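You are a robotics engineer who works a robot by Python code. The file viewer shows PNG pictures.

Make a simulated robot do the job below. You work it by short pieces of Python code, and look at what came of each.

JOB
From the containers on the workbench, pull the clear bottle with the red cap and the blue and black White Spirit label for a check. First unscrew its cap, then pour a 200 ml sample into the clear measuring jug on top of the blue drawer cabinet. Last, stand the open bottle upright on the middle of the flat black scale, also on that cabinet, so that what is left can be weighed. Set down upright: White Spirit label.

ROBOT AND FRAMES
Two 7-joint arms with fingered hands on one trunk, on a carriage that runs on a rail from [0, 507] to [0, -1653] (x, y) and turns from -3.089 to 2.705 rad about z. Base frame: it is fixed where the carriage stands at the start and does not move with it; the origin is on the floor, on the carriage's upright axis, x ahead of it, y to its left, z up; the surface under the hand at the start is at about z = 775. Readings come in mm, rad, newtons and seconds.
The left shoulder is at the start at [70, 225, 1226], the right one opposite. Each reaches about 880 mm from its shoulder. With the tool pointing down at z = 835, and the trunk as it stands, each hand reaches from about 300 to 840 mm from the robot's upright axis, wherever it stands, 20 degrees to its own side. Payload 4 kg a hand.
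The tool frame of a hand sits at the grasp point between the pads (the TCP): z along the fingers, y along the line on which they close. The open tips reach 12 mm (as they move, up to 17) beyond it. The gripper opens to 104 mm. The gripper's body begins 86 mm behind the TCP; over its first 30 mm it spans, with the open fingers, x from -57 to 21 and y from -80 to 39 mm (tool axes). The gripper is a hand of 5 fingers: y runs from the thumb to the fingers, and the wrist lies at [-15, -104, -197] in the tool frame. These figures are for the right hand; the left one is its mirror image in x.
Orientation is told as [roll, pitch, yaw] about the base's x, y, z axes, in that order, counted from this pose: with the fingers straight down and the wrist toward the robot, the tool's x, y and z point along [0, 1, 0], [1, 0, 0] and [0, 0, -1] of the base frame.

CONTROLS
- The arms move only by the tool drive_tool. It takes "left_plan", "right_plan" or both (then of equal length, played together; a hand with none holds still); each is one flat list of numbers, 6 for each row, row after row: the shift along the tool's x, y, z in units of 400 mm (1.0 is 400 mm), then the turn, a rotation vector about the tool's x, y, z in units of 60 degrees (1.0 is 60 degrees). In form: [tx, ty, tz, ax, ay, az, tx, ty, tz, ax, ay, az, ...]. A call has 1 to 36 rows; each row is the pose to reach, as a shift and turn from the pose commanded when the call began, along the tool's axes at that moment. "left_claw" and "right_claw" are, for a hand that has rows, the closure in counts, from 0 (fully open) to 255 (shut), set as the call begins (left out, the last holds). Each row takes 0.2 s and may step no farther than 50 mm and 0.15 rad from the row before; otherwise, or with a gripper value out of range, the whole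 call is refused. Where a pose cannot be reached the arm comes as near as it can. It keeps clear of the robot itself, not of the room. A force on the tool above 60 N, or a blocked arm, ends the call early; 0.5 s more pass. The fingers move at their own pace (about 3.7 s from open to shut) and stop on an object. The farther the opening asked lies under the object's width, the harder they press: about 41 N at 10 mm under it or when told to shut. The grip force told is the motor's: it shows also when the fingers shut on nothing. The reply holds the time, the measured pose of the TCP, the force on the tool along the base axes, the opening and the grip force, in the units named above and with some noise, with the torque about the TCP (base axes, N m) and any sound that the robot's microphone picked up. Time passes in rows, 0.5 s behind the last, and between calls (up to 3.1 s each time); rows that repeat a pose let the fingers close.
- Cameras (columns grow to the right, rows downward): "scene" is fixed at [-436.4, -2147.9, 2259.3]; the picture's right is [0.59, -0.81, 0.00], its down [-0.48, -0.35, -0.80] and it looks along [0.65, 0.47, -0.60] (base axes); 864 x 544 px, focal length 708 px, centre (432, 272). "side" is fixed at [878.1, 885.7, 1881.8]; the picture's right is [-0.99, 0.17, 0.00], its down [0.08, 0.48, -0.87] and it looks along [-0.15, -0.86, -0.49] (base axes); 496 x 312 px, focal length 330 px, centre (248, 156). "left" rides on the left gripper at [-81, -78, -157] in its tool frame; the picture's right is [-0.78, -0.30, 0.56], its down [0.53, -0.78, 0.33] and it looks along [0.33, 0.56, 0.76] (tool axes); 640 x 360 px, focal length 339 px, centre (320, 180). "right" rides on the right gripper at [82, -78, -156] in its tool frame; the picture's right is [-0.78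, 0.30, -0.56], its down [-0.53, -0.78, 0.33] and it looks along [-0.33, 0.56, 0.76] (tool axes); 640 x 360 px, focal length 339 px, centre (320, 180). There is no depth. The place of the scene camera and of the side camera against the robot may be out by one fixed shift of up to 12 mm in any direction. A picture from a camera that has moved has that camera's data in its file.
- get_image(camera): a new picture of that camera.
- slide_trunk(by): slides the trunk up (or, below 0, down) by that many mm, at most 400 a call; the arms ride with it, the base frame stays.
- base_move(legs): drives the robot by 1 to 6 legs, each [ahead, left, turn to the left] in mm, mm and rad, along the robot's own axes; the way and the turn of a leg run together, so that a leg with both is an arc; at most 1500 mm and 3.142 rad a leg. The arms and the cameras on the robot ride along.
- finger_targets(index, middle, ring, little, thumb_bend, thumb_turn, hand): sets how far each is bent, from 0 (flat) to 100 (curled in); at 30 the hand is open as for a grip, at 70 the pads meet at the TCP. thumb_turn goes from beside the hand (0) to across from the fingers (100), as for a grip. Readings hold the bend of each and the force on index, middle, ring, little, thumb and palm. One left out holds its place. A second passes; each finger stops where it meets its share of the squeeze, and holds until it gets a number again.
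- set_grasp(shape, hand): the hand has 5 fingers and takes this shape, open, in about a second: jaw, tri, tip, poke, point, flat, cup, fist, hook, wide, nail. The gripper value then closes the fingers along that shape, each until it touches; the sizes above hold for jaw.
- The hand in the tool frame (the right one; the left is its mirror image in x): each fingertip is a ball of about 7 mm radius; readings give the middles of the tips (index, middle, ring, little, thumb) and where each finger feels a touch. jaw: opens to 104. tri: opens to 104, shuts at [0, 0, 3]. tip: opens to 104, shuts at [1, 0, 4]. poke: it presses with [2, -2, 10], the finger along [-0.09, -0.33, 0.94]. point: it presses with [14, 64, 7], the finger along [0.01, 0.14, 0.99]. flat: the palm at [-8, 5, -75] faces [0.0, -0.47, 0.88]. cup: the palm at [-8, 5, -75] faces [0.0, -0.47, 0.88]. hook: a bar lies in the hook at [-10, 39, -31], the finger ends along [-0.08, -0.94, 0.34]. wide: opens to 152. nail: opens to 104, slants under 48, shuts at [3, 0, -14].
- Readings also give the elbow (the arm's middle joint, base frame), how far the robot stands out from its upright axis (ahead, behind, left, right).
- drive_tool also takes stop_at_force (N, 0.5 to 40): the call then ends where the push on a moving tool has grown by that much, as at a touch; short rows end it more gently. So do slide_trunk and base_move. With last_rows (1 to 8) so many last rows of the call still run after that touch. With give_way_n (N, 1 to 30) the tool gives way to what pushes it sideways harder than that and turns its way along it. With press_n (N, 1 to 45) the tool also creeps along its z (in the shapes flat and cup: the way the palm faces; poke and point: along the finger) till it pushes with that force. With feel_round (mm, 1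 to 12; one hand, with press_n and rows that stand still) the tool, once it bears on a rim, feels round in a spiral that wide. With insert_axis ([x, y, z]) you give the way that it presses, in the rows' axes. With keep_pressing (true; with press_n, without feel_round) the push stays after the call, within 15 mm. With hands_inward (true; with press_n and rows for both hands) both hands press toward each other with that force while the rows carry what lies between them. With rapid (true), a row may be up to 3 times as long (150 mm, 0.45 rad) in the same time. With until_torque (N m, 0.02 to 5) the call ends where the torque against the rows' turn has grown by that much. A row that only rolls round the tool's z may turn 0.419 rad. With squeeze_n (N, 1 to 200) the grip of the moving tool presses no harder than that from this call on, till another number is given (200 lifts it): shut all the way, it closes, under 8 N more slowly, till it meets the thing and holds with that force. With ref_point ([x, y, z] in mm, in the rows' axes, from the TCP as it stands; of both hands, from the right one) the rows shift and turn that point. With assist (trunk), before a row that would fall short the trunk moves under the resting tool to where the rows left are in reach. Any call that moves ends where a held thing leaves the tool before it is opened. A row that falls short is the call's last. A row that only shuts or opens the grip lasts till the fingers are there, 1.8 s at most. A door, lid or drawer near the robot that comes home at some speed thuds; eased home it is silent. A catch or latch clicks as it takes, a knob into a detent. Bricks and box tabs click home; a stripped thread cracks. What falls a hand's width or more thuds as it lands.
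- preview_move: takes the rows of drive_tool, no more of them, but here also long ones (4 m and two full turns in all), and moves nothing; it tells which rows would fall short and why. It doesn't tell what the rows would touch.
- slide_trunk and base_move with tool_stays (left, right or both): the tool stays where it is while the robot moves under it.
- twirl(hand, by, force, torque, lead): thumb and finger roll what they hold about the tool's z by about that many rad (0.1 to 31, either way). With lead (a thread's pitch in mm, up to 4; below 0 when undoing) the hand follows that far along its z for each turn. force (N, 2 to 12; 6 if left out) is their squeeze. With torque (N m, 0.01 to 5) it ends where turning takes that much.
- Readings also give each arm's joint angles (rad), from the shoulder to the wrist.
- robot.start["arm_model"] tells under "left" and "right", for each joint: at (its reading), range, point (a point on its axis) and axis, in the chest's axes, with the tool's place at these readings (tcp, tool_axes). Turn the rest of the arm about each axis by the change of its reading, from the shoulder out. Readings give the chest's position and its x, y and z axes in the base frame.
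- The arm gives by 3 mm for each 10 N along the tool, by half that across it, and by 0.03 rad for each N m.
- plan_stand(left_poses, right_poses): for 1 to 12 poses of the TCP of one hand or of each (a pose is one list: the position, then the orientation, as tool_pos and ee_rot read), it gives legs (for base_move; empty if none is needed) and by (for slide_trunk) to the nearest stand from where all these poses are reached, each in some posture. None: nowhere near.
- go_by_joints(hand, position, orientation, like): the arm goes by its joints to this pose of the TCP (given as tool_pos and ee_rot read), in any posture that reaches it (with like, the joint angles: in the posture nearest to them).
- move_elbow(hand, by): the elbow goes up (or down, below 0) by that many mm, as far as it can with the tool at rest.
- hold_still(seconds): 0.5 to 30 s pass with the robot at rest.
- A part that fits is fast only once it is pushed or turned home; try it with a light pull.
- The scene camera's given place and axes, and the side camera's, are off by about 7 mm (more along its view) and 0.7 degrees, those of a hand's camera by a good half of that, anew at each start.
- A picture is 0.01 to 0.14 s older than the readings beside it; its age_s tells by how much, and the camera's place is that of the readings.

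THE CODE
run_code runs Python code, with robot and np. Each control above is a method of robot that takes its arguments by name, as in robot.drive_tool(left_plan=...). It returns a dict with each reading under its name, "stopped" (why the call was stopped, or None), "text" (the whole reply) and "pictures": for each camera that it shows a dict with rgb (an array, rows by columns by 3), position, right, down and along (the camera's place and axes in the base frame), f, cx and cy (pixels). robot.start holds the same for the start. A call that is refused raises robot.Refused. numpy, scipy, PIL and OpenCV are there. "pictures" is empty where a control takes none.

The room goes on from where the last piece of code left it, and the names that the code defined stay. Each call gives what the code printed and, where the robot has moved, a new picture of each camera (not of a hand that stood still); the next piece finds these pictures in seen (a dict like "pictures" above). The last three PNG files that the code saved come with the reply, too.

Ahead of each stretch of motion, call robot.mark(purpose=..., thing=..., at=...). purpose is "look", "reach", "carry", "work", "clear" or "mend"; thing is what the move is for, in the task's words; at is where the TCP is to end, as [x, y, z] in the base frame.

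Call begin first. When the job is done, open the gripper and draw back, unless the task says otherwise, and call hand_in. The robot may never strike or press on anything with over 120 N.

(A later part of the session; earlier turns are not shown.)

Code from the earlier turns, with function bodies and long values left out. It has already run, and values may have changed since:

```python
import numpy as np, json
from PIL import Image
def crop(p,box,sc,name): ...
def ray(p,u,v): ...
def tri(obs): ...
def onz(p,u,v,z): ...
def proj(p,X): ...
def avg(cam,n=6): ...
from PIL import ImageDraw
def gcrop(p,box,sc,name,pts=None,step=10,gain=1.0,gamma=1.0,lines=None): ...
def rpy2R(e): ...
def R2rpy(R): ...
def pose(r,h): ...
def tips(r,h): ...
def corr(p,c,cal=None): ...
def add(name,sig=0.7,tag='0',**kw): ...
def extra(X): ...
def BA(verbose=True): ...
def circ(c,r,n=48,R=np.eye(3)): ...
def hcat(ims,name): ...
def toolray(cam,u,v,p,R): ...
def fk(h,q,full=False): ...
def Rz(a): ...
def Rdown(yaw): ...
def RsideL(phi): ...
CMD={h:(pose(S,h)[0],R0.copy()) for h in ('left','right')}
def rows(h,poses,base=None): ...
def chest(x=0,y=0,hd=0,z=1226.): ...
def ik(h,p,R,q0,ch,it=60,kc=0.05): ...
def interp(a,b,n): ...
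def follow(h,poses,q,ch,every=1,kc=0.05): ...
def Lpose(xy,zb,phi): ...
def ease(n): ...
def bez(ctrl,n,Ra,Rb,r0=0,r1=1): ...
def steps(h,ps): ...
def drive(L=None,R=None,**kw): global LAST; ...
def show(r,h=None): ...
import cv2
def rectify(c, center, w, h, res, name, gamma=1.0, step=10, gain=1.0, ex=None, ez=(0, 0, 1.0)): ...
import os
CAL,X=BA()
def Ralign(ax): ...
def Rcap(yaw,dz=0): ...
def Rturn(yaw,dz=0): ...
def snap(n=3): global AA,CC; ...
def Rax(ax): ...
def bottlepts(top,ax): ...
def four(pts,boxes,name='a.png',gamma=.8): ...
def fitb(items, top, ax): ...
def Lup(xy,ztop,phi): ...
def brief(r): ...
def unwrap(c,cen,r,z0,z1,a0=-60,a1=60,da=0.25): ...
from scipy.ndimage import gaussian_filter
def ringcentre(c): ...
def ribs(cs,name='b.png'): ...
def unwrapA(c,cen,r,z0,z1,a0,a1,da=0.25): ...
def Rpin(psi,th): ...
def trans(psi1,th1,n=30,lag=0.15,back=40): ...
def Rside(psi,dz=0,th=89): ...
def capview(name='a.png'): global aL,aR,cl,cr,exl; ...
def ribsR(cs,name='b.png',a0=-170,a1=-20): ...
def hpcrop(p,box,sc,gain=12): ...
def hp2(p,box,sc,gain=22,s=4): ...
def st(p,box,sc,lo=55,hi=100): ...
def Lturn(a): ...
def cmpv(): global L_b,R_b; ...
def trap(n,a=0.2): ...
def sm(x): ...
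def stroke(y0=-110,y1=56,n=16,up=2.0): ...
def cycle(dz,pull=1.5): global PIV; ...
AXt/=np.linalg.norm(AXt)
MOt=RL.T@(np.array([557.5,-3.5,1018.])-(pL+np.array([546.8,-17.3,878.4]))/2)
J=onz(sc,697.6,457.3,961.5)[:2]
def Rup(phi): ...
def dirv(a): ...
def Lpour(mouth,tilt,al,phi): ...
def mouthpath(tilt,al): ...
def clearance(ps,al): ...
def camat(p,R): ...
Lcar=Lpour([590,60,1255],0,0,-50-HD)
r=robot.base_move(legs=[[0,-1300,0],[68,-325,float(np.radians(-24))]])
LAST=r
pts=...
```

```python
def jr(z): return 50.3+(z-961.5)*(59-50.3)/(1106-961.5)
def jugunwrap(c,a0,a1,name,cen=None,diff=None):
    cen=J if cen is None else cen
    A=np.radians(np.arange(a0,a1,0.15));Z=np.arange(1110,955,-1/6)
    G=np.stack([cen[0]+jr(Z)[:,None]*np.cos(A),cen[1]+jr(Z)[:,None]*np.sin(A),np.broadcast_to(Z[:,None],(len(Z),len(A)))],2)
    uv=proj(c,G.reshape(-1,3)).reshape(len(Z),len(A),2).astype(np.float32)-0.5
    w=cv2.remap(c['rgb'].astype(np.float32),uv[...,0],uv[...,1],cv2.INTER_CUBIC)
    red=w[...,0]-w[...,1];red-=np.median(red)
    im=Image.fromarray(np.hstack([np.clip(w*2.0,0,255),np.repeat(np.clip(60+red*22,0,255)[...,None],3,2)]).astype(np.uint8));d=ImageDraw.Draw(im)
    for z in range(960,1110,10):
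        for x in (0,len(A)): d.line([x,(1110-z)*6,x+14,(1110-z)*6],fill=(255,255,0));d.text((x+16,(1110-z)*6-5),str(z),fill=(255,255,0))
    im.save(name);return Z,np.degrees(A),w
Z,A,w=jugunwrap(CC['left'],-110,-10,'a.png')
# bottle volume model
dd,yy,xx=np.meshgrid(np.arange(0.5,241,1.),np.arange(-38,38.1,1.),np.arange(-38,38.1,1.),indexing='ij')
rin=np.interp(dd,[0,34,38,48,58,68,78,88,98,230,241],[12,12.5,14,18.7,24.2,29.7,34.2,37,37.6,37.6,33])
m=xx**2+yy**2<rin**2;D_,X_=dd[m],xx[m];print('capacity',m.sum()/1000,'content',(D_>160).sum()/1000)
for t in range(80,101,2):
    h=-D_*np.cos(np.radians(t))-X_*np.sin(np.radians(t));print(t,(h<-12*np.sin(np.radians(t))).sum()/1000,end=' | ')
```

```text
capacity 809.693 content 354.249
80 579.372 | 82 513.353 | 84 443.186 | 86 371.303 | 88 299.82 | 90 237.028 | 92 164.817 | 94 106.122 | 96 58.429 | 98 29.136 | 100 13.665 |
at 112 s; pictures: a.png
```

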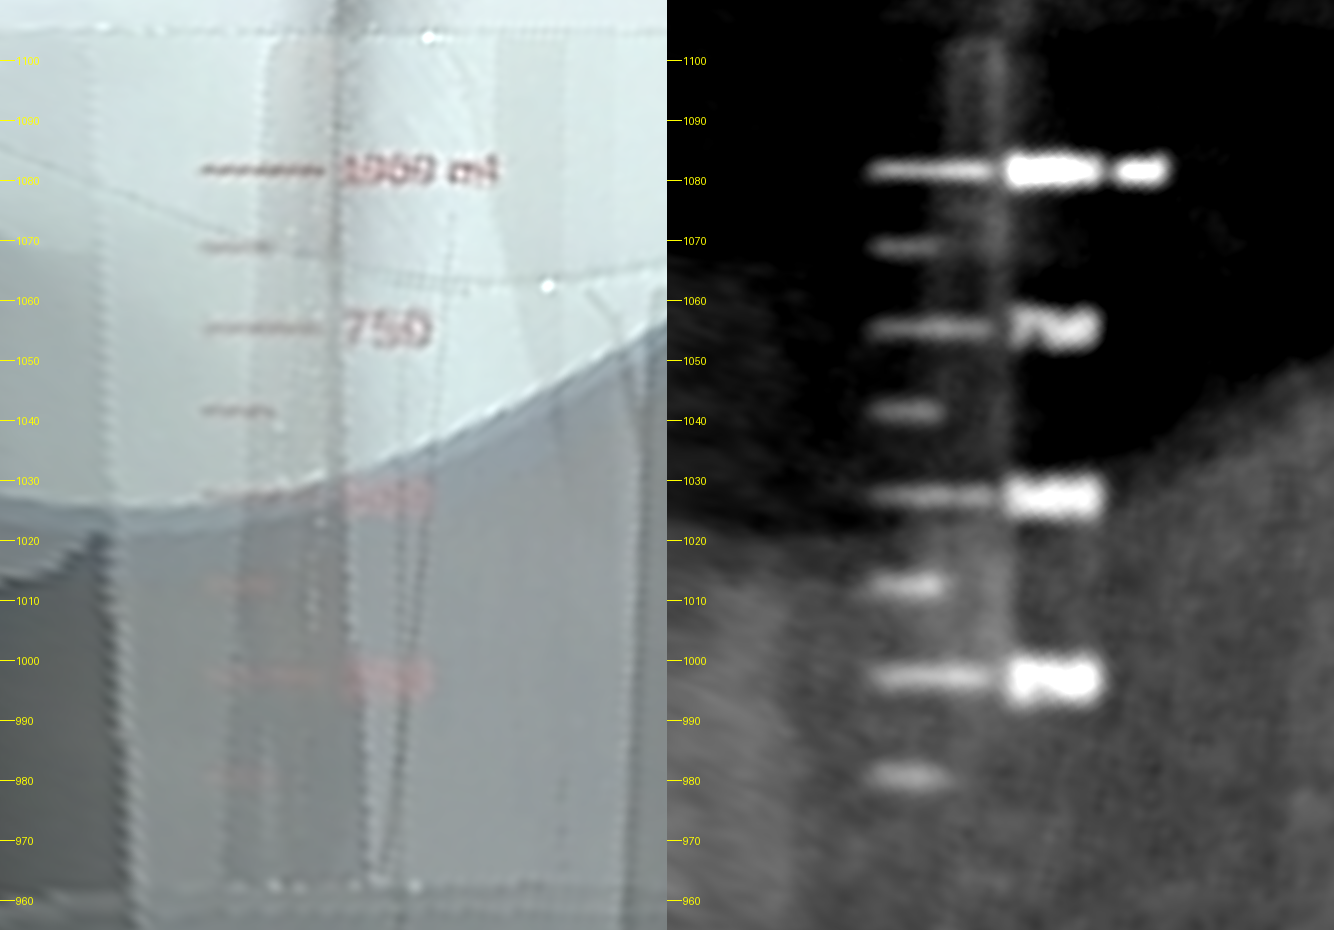

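```python
AL,PH=-105,-50
J=np.array([775.3,-2039.3])
m0=CMD['left'][0]+CMD['left'][1]@MOt
n=24;L=[]
for s in ease(n):
    t=74*s;m=mouthpath(t,AL)+(m0-mouthpath(0,AL))*(1-s)**1.5
    L.append(Lpour(m,t,AL,PH))
more=[Lpour(mouthpath(t,AL),t,AL,PH) for t in (78,82,86,90,94,98)]
print(clearance(L[1::2]+more,AL),steps('left',L))
pv=robot.preview_move(left_plan=rows('left',L+more));print(pv['text'].split('\n')[0])
if pv['text'].startswith('every'):
    robot.mark(purpose='work',thing='White Spirit bottle (pour 200 ml into the measuring jug)',at=[float(v) for v in more[3][0]])
    r=drive(L=L);show(r,'left')
    r=robot.hold_still(seconds=3);LAST=r;F0=r['left_mean force'] if 'left_mean force' in r else r['left_ft_force'];print(F0,r['left_torque'])
```

```text
[(206, 372, 424, 1156, 1010), (190, 352, 405, 1156, 1007), (166, 322, 377, 1156, 1004), (137, 284, 342, 1158, 1004), (107, 242, 304, 1157, 1006), (79, 201, 267, 1159, 1013), (59, 163, 235, 1158, 1023), (43, 132, 208, 1157, 1034), (35, 109, 189, 1157, 1047), (30, 95, 178, 1157, 1059), (27, 87, 174, 1156, 1066), (26, 86, 173, 1157, 1069), (25, 83, 172, 1158, 1079), (25, 80, 172, 1160, 1091), (25, 79, 172, 1162, 1103), (26, 78, 173, 1165, 1116), (28, 77, 174, 1170, 1131), (30, 77, 174, 1176, 1147)] (np.float64(20.0), 0.084)
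every row is in reach
left err [ 0.2 -0.7  3.2] [-0.24  0.02 -0.03]
time: 117.4
left_tool_pos: [829.1, -1894.2, 1124.8]
left_ee_rot: [-0.065, -0.923, 0.015]
left_ft_force: [-0.5, -0.5, -4.4]
left_torque: [-0.14, -0.06, 0.01]
left_opening: 49.3
left_finger_force: 19.8
left_shape: wide
left_bend: [51.0, 51.0, 50.0, 50.0, 50.0, 100.0]
left_finger forces: [10.4, 2.0, 3.1, 1.6, 20.2, 0.1]
left_fingertips: [[-6.4, 32.3, 3.4], [11.8, 30.9, 3.7], [27.2, 33.6, 1.2], [43.1, 36.3, -12.5], [0.2, -31.9, 2.6]]
left_touch: [[-8.3, 33.9, -15.7], [11.1, 27.5, 1.0], [28.6, 29.5, -3.7], [43.6, 31.0, -15.0], [0.6, -30.5, -7.9]]
left_joint angles: [1.274, 0.035, -1.107, 0.824, -0.466, -1.086, 1.485]
left_elbow: [452.5, -1591.1, 1133.8]
left joints allow a turn about the tool's z of: [1.396, -0.524]
trunk travel left (down, up): [-721.0, 219.0]
robot x, y, heading: [-1.5, -1623.4, -0.421]
stands out: [900.0, 1089.0, 2193.0, 567.0]
chest position: [0.2, -1625.4, 1227.1]
chest axes: [[0.9102, -0.4142, -0.0007], [0.4142, 0.9102, -0.0001], [0.0006, -0.0002, 1.0]]
[0.02, -0.01, -3.67] [-0.12, -0.02, -0.01]
at 120 s; pictures: scene, left, side
```

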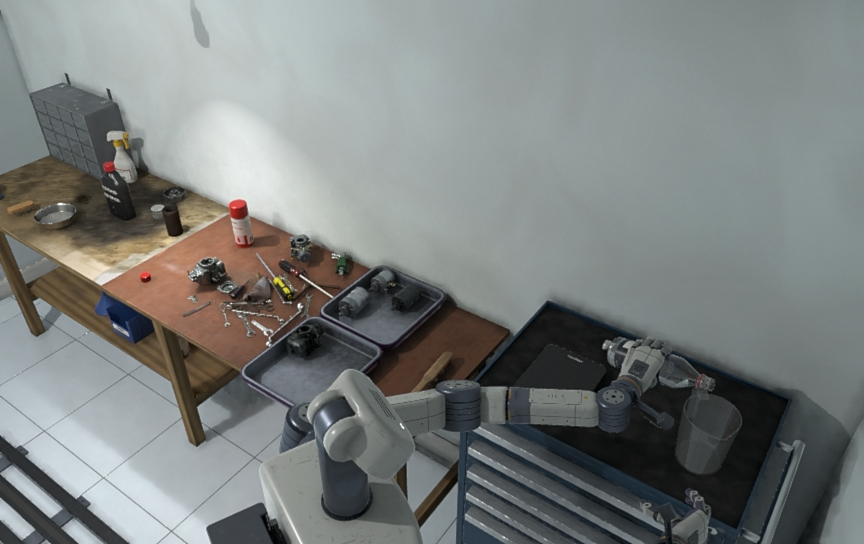

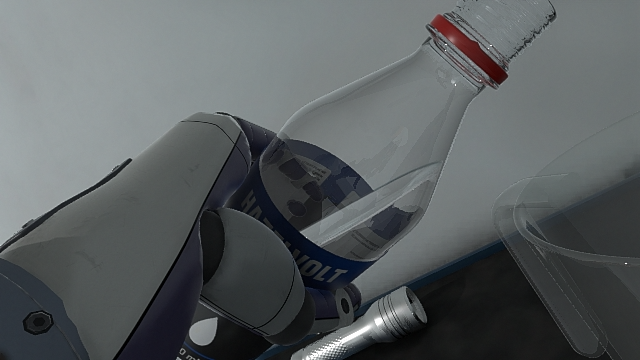

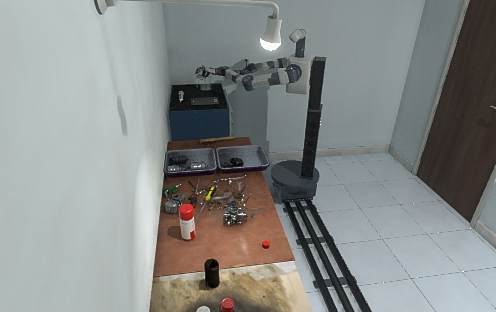

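```python
snap(10);A6=dict(AA);C6=dict(CC)
def state():
    p,R=pose(LAST,'left');a=R@AXt;return p+R@MOt,a,np.degrees(np.arccos(a[2]))
m,a,t=state();print(m,t)
pts=np.vstack([circ(m,13.5,20,Rax(a)),circ(m-23.5*a,16.7,20,Rax(a)),circ([*J,1106],59,40),circ([*J,990.6],50.5,40)])
gcrop(AA['right'],(40,0,340,220),3.5,'t1.png',pts=proj(CC['right'],pts),gamma=.7,gain=1.3)
gcrop(AA['scene'],(590,325,760,485),4.8,'t2.png',pts=proj(CC['scene'],pts),gamma=.7,gain=1.3)
hcat([Image.open('t1.png').copy(),Image.open('t2.png').copy()],'a.png');os.remove('t1.png');os.remove('t2.png')
cen=m-60*a;cen[2]=1160
rectify(CC['left'],cen,160,110,7,'b.png',gamma=.7,gain=1.3,ex=dirv(AL))
h=-D_*np.cos(np.radians(t))-X_*np.sin(np.radians(t))+m[2]
for z in range(1120,1150,4):print(z,(h<z).sum()//1000,end=' | ')
```

```text
[  781.58365355 -2017.0411458   1174.5803791 ] 73.7644730137866
1120 241 | 1124 287 | 1128 334 | 1132 383 | 1136 432 | 1140 481 | 1144 529 | 1148 574 |
at 120 s; pictures: a.png, b.png
```

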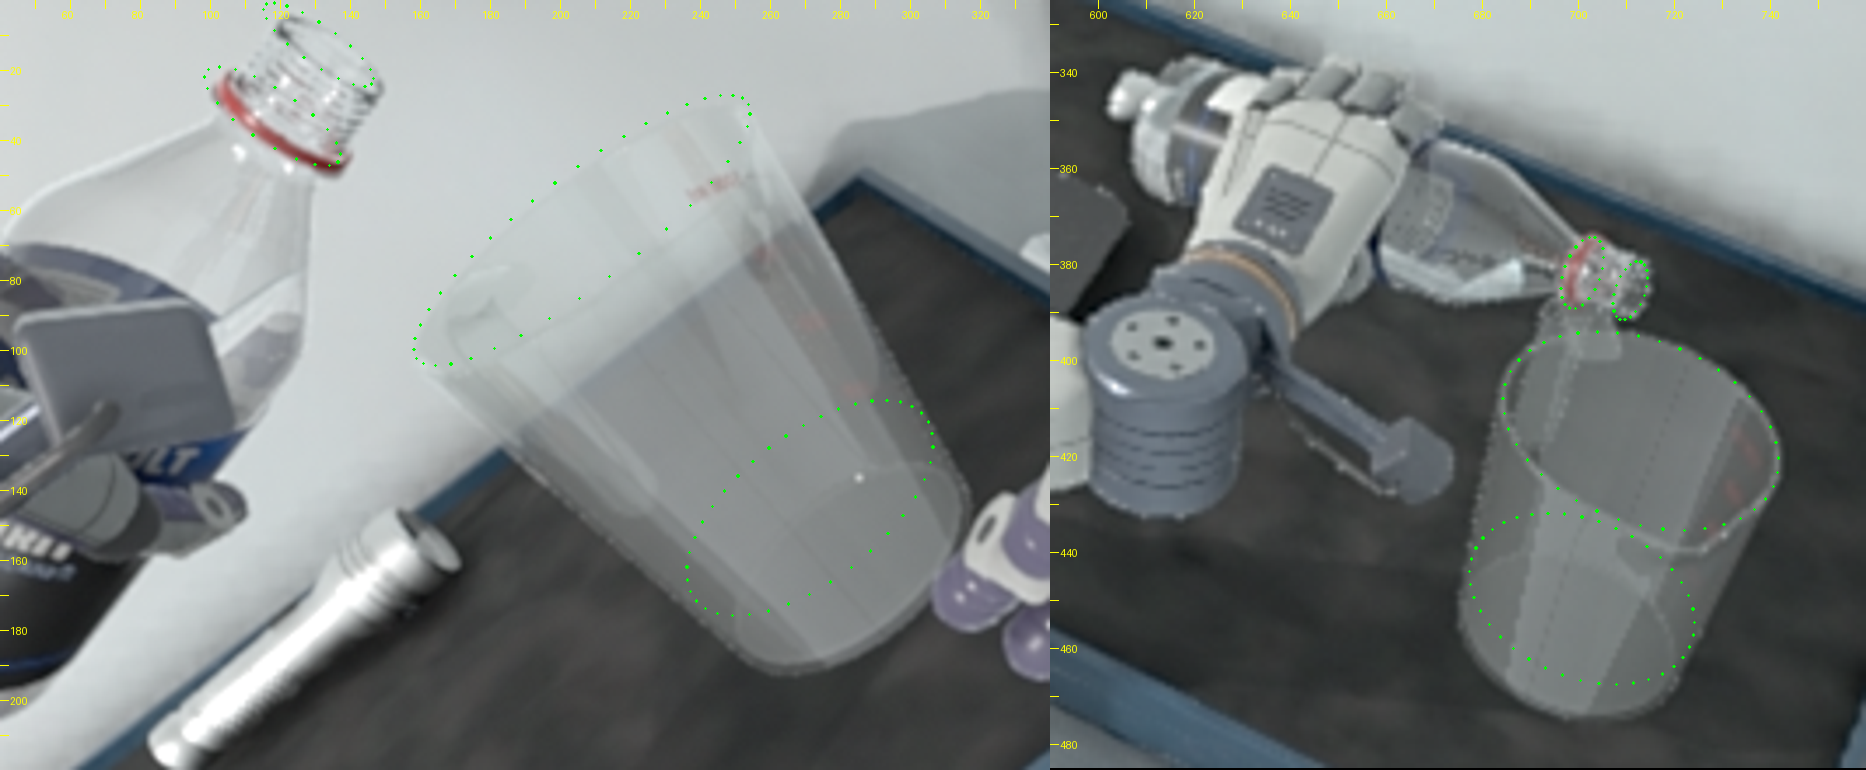

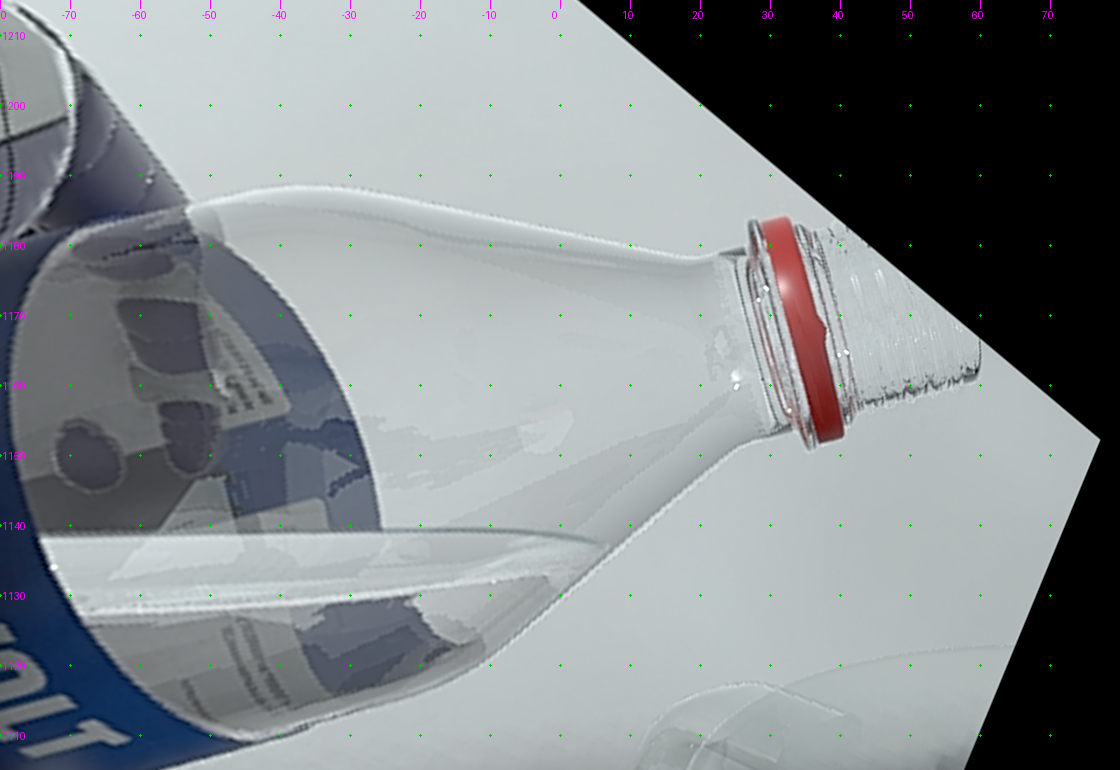

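```python
TILT=74
def tilt(t1,n,hold=0):
    global TILT
    ts=list(TILT+(t1-TILT)*ease(n))+[t1]*hold
    r=drive(L=[Lpour(mouthpath(t,AL),t,AL,PH) for t in ts]);TILT=t1
    print(r['time'],'tilt',round(state()[2],2),r.get('left_mean force'),r['left_ft_force'],[l for l in r['text'].split('\n') if 'ound' in l or 'hear' in l]);return r
def look(levels=(990.6,),n=6):
    global AA,CC
    AA={c:avg(c,n)[0] for c in ('left','right','scene')};CC={c:corr(AA[c],c) for c in AA}
    m,a,t=state()
    pts=np.vstack([circ([*J,z],jr(z)-1.8,24) for z in levels])
    gcrop(AA['right'],(100,0,330,210),3.6,'t1.png',pts=proj(C6['right'],pts),gamma=.8,gain=1.6)
    gcrop(AA['scene'],(660,365,760,485),6.3,'t2.png',pts=proj(CC['scene'],pts),gamma=.8,gain=1.6)
    hcat([Image.open('t1.png').copy(),Image.open('t2.png').copy()],'a.png');os.remove('t1.png');os.remove('t2.png')
    cen=m-50*a;cen[2]=1150
    rectify(CC['left'],cen,160,90,6,'b.png',gamma=.8,gain=1.4,ex=dirv(AL))
r=tilt(85,12,3);look()
```

```text
left err [-1.3 -0.6  2.9] [-0.27  0.12  0.12]
123.5 tilt 84.71 [0.13, -0.02, -3.88] [-0.1, -0.1, -3.9] []
at 124 s; pictures: scene, left, side, a.png, b.png
```

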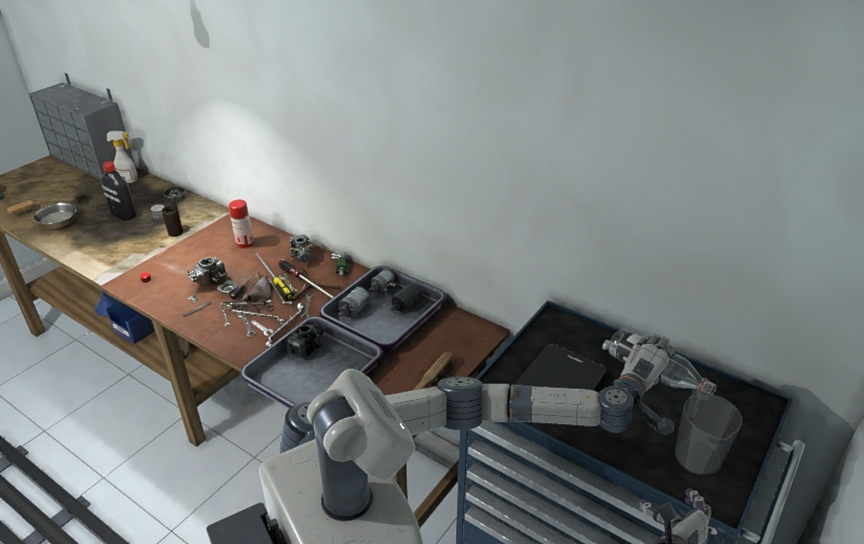

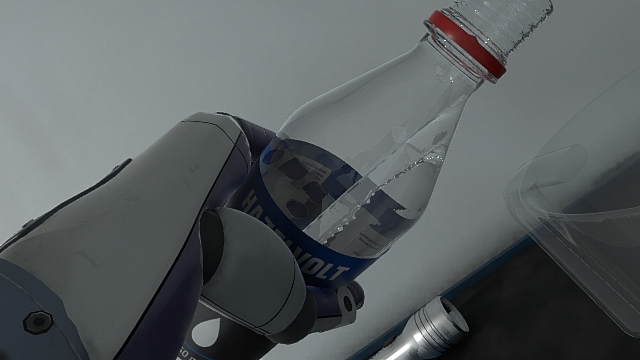

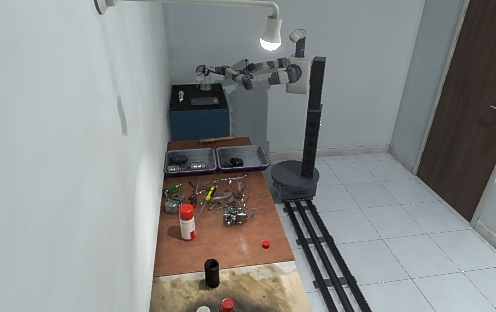

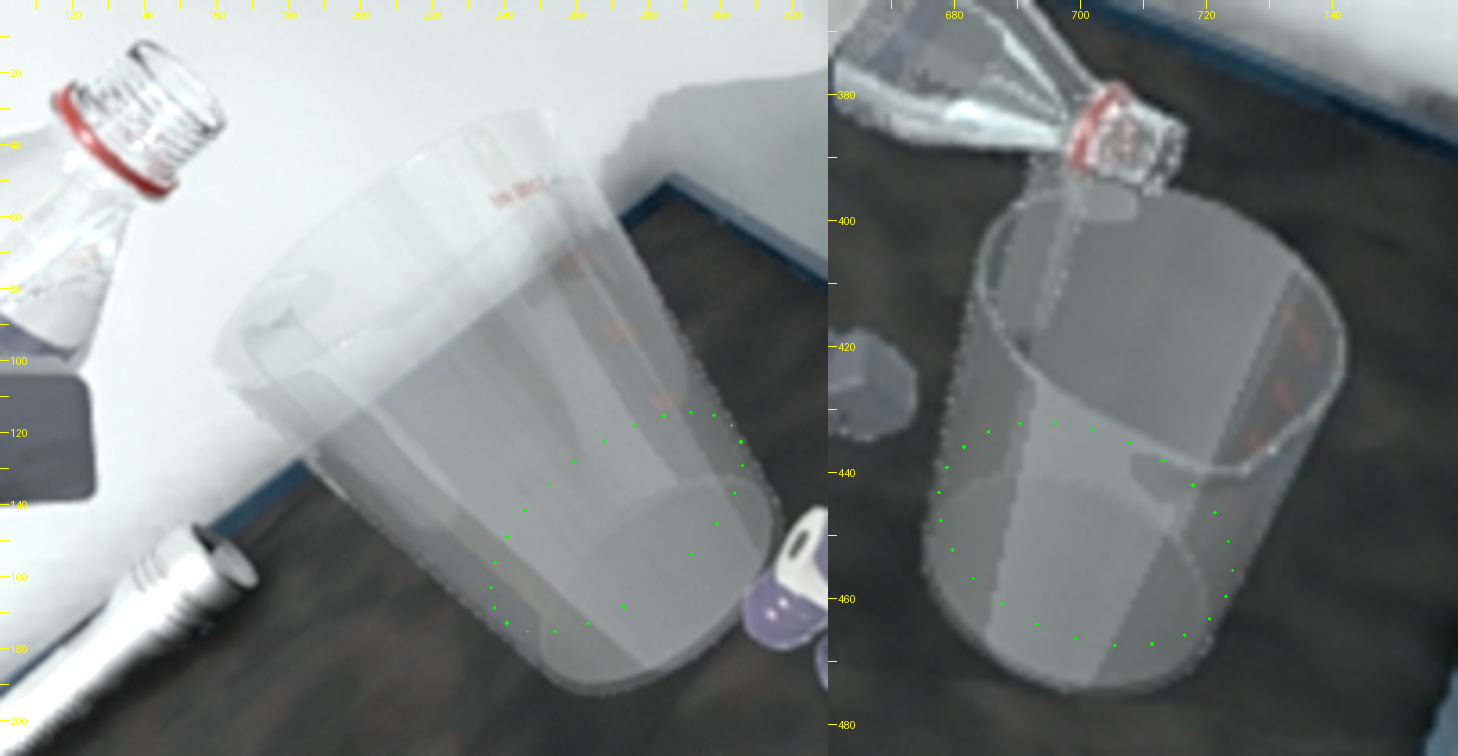

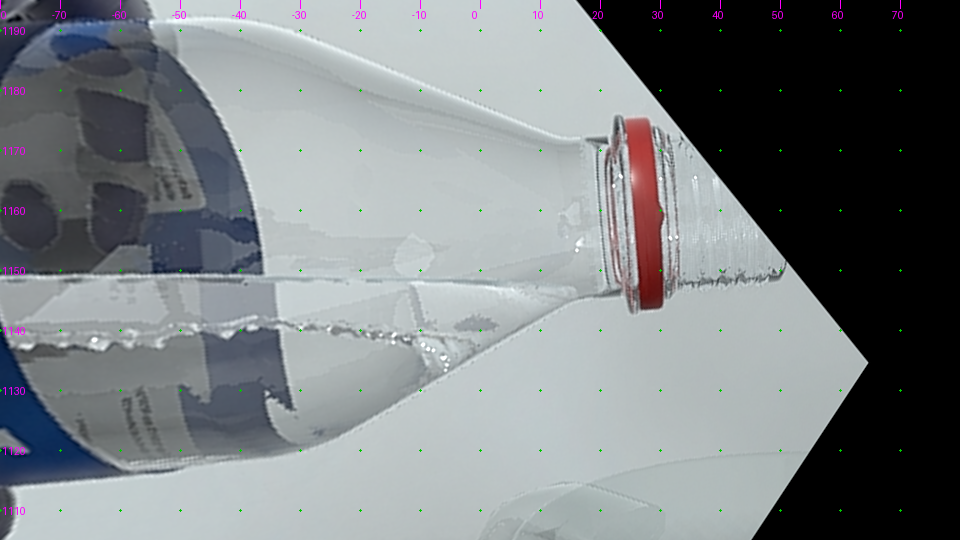

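```python
A7=dict(AA)
r=tilt(89.5,10,6);look()
```

```text
left err [-0.6 -1.3  3.7] [-0.21  0.17  0.09]
126.8 tilt 89.26 [-0.07, -0.19, -3.44] [0.6, 0.5, -2.8] []
at 128 s; pictures: scene, left, side, a.png, b.png
```

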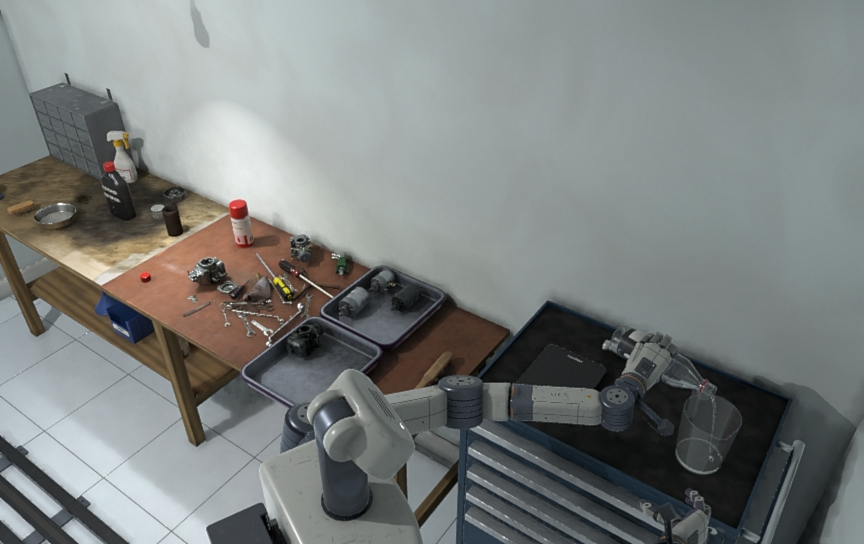

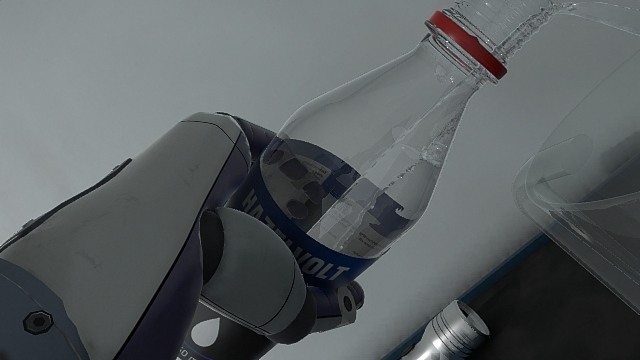

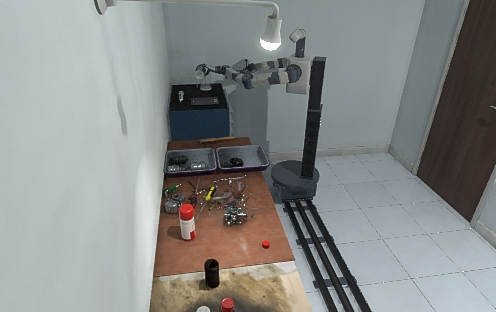

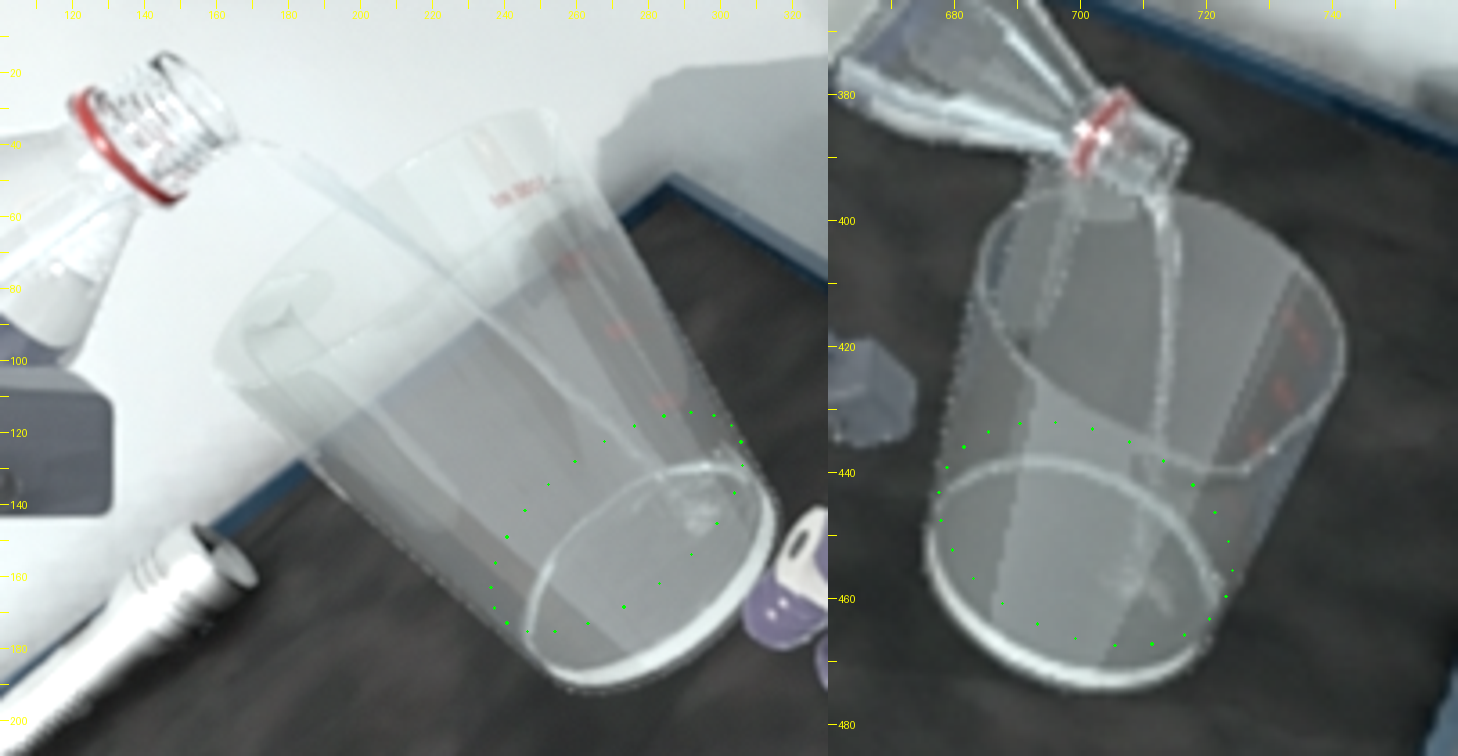

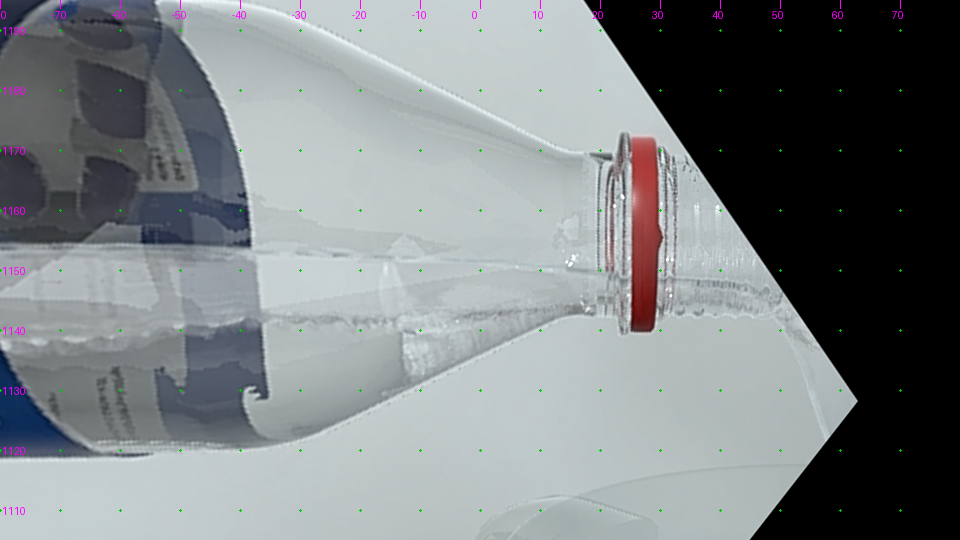

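```python
MZ=[963.5,980.7,997.1,1012.5];MV=[0,125,250,375]
def wall(c,rgb,near=True,span=40,cen=None):
    cen=J if cen is None else cen
    d=c['position'][:2]-cen;b=np.degrees(np.arctan2(d[1],d[0]))+(0 if near else 180)
    A=np.radians(b+np.arange(-span,span,0.5));Z=np.arange(1010,950,-0.125);rr=jr(Z)-1.8
    G=np.stack([cen[0]+rr[:,None]*np.cos(A),cen[1]+rr[:,None]*np.sin(A),np.broadcast_to(Z[:,None],(len(Z),len(A)))],2)
    uv=proj(c,G.reshape(-1,3)).reshape(len(Z),len(A),2).astype(np.float32)-0.5
    return Z,cv2.remap(rgb.astype(np.float32),uv[...,0],uv[...,1],cv2.INTER_CUBIC)
def level(n=3,save=True):
    global AA
    ims=[];out={}
    for c in ('right','scene'):
        AA[c]=avg(c,n)[0]
        for near in (True,False):
            Z,w=wall(C6[c],AA[c]['rgb'],near);_,w0=wall(C6[c],A7[c]['rgb'],near)
            d=(w.mean(2)-w0.mean(2))[:,40:120].mean(1);d-=np.median(d[:40])
            i=np.argmax(d);j=i;k=i
            while j>0 and d[j]>d[i]/2:j-=1
            while k<len(d)-1 and d[k]>d[i]/2:k+=1
            out[c,near]=(Z[j],Z[k]);print(c,'near' if near else 'far','top %.1f bottom %.1f peak %.1f amp %.0f'%(Z[j],Z[k],Z[i],d[i]),'-> %.0f ml'%np.interp(Z[j] if near else Z[i],MZ,MV))
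            ims+=[w0[:,50:110],w]
    if save:
        im=Image.fromarray(np.clip(np.hstack(ims)*2.2,0,255).astype(np.uint8));im=im.resize((im.width*3//2,im.height*3//2));dr=ImageDraw.Draw(im)
        for z in range(955,1010,5): dr.text((0,(1010-z)*12-5),str(z),fill=(255,255,0))
        for x in range(30,im.width,30): dr.line([x,(1010-990.6)*12,x+6,(1010-990.6)*12],fill=(0,255,0))
        im.save('c.png')
    return out
o=level()
```

```text
right near top 975.9 bottom 962.9 peak 970.0 amp 42 -> 90 ml
right far top 975.4 bottom 970.2 peak 972.9 amp 14 -> 68 ml
scene near top 979.0 bottom 965.6 peak 970.6 amp 51 -> 113 ml
scene far top 976.6 bottom 969.2 peak 971.8 amp 8 -> 60 ml
at 132 s; pictures: c.png
```

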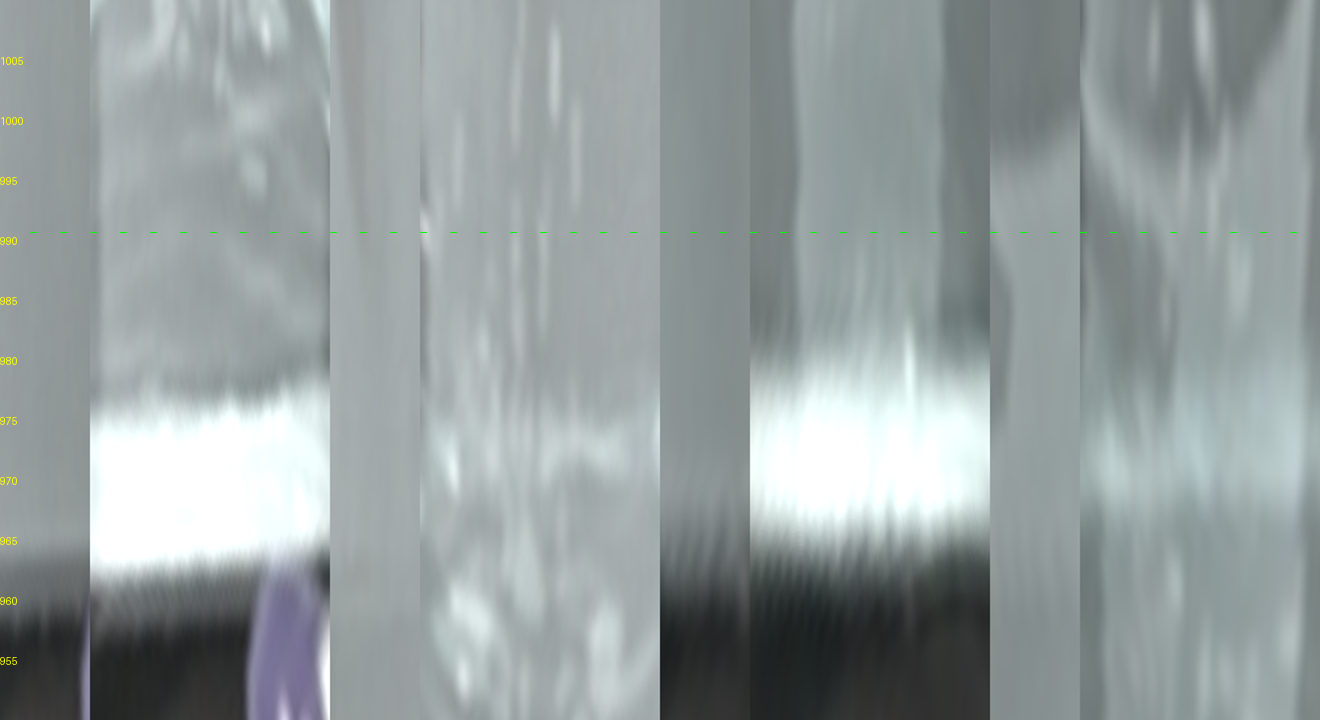

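```python
def quick(c='right'):
    p=robot.get_image(camera=c)['pictures'][c];AA[c]=p
    Z,w=wall(C6[c],p['rgb']);_,w0=wall(C6[c],A7[c]['rgb'])
    d=np.median((w.mean(2)-w0.mean(2))[:,30:110],1)
    g=np.gradient(gaussian_filter(d,6));sel=(Z>968)&(Z<1003)
    top=Z[sel][np.argmax(g[sel])];sel=(Z<968)&(Z>957);bot=Z[sel][np.argmin(g[sel])]
    return top,bot,float(np.interp(963.5+top-bot,MZ,MV))
v=quick();print(v)
if v[2]<135:
    r=tilt(91.4,6,2);v=quick();print(v)
    for i in range(3):
        if v[2]>175:break
        r=robot.hold_still(seconds=1);LAST=r;v=quick();print(r['time'],v,r.get('left_mean force'))
    if v[2]>188: r=tilt(84,5)
def jugpic():
    pts=circ([*J,990.6],jr(990.6)-1.8,24)
    gcrop(AA['right'],(100,0,330,210),4.5,'a.png',pts=proj(C6['right'],pts),gamma=.8,gain=1.4)
jugpic()
```

```text
(np.float64(976.25), np.float64(962.5), 99.92732558139508)
left err [-0.8 -1.8  3.4] [-0.21 -0.    0.27]
137.0 tilt 91.19 [0.15, 0.02, -2.42] [-0.2, 0.1, -1.9] []
(np.float64(979.625), np.float64(962.375), 125.38109756097526)
138.2 (np.float64(981.625), np.float64(962.5), 139.67225609756065) [0.23, 0.23, -2.26]
139.3 (np.float64(981.375), np.float64(962.375), 138.71951219512164) [-0.13, -0.31, -2.32]
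140.5 (np.float64(983.5), np.float64(962.375), 154.91615853658507) [0.17, -0.01, -2.29]
at 141 s; pictures: scene, left, side, a.png
```

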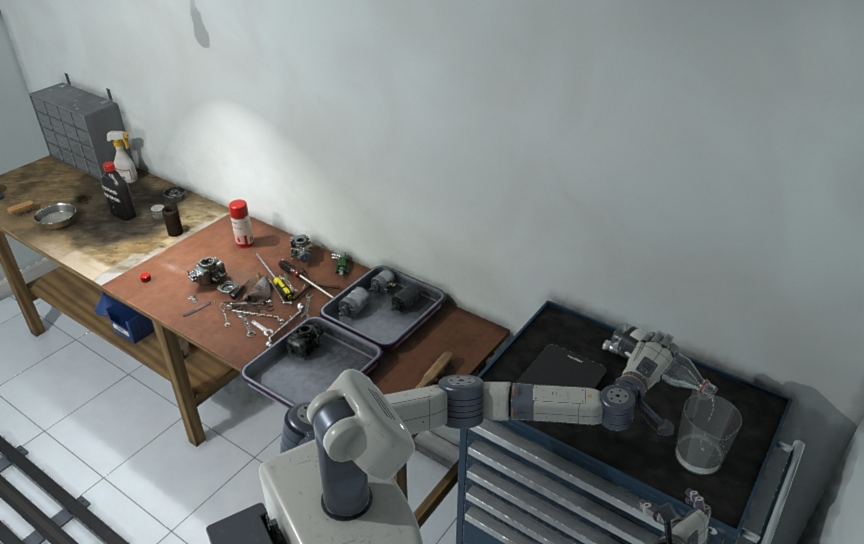

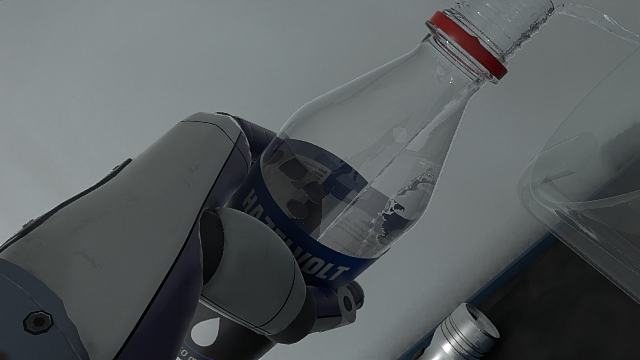

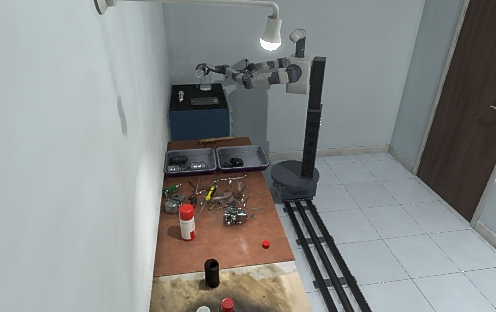

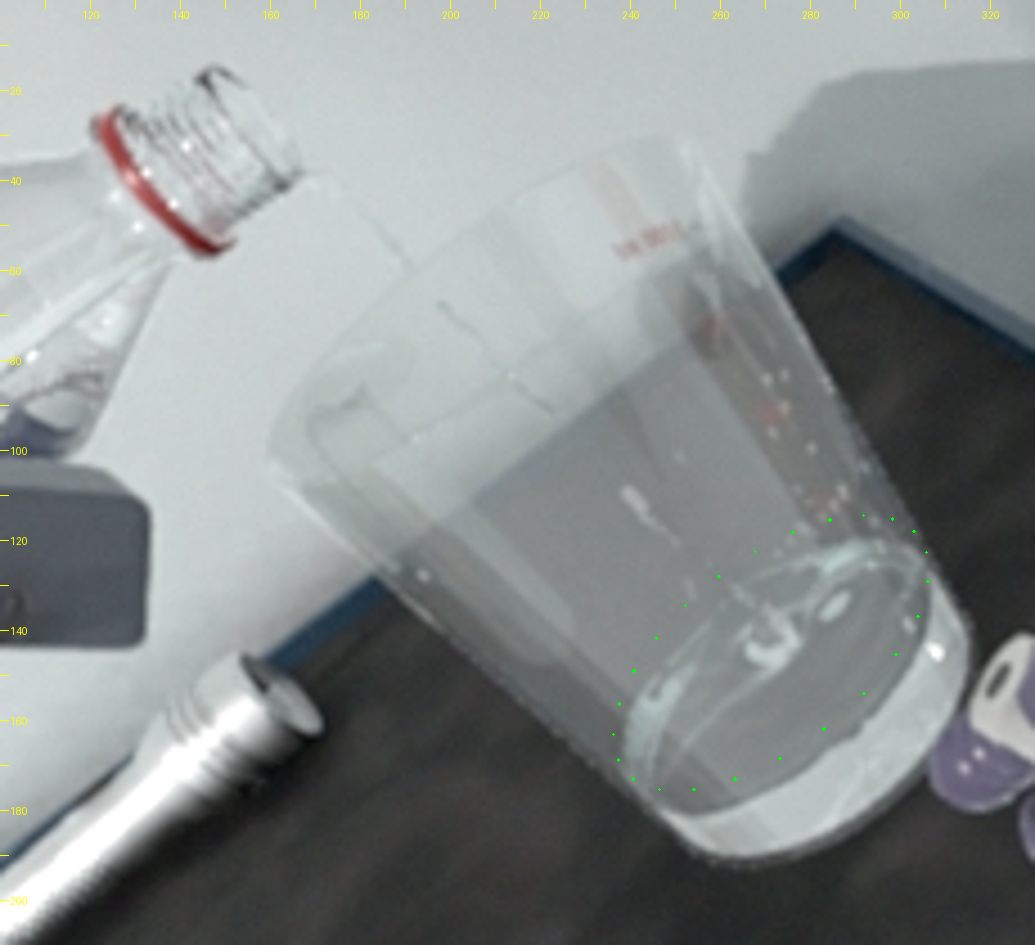

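```python
vs=[quick()[2] for i in range(2)];print(vs)
r=tilt(92.9 if np.mean(vs)<172 else 92.4,5)
vs=[]
for i in range(90):
    vs.append(quick()[2])
    if len(vs)>=3 and np.mean(vs[-6:])>=195: break
print(np.round(vs))
r=tilt(80,6,2)
r=robot.hold_still(seconds=2);LAST=r;print(r['time'],r.get('left_mean force'))
print([quick() for i in range(4)]);jugpic();o=level(6)
```

```text
[172.06554878048752, 175.87652439024362]
left err [-0. -1.  4.] [0.22 0.01 0.05]
145.2 tilt 92.61 None [-0.3, -0.2, -2.4] []
[172. 185. 175. 172. 166. 183. 177. 175. 184. 172. 190. 187. 171. 174.
 193. 183. 188. 183. 188. 183. 185. 192. 187. 186. 202. 177. 214. 171.
 192. 201. 187. 193. 188. 197. 188. 204. 194. 191. 218.]
left err [-1.3  0.3  3.1] [-0.01  0.03  0.03]
150.8 tilt 79.98 [0.09, -0.03, -1.66] [0.4, -0.7, -2.2] []
152.8 [-0.23, 0.02, -1.81]
[(np.float64(990.125), np.float64(962.25), 206.36432926829247), (np.float64(990.125), np.float64(962.25), 206.36432926829247), (np.float64(990.125), np.float64(962.25), 206.36432926829247), (np.float64(990.125), np.float64(962.25), 206.36432926829247)]
right near top 990.2 bottom 962.6 peak 987.8 amp 52 -> 198 ml
right far top 959.1 bottom 950.1 peak 956.0 amp 5 -> 0 ml
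scene near top 992.5 bottom 965.1 peak 969.8 amp 58 -> 215 ml
scene far top 988.9 bottom 973.5 peak 976.8 amp 18 -> 96 ml
at 153 s; pictures: scene, left, side, a.png, c.png
```

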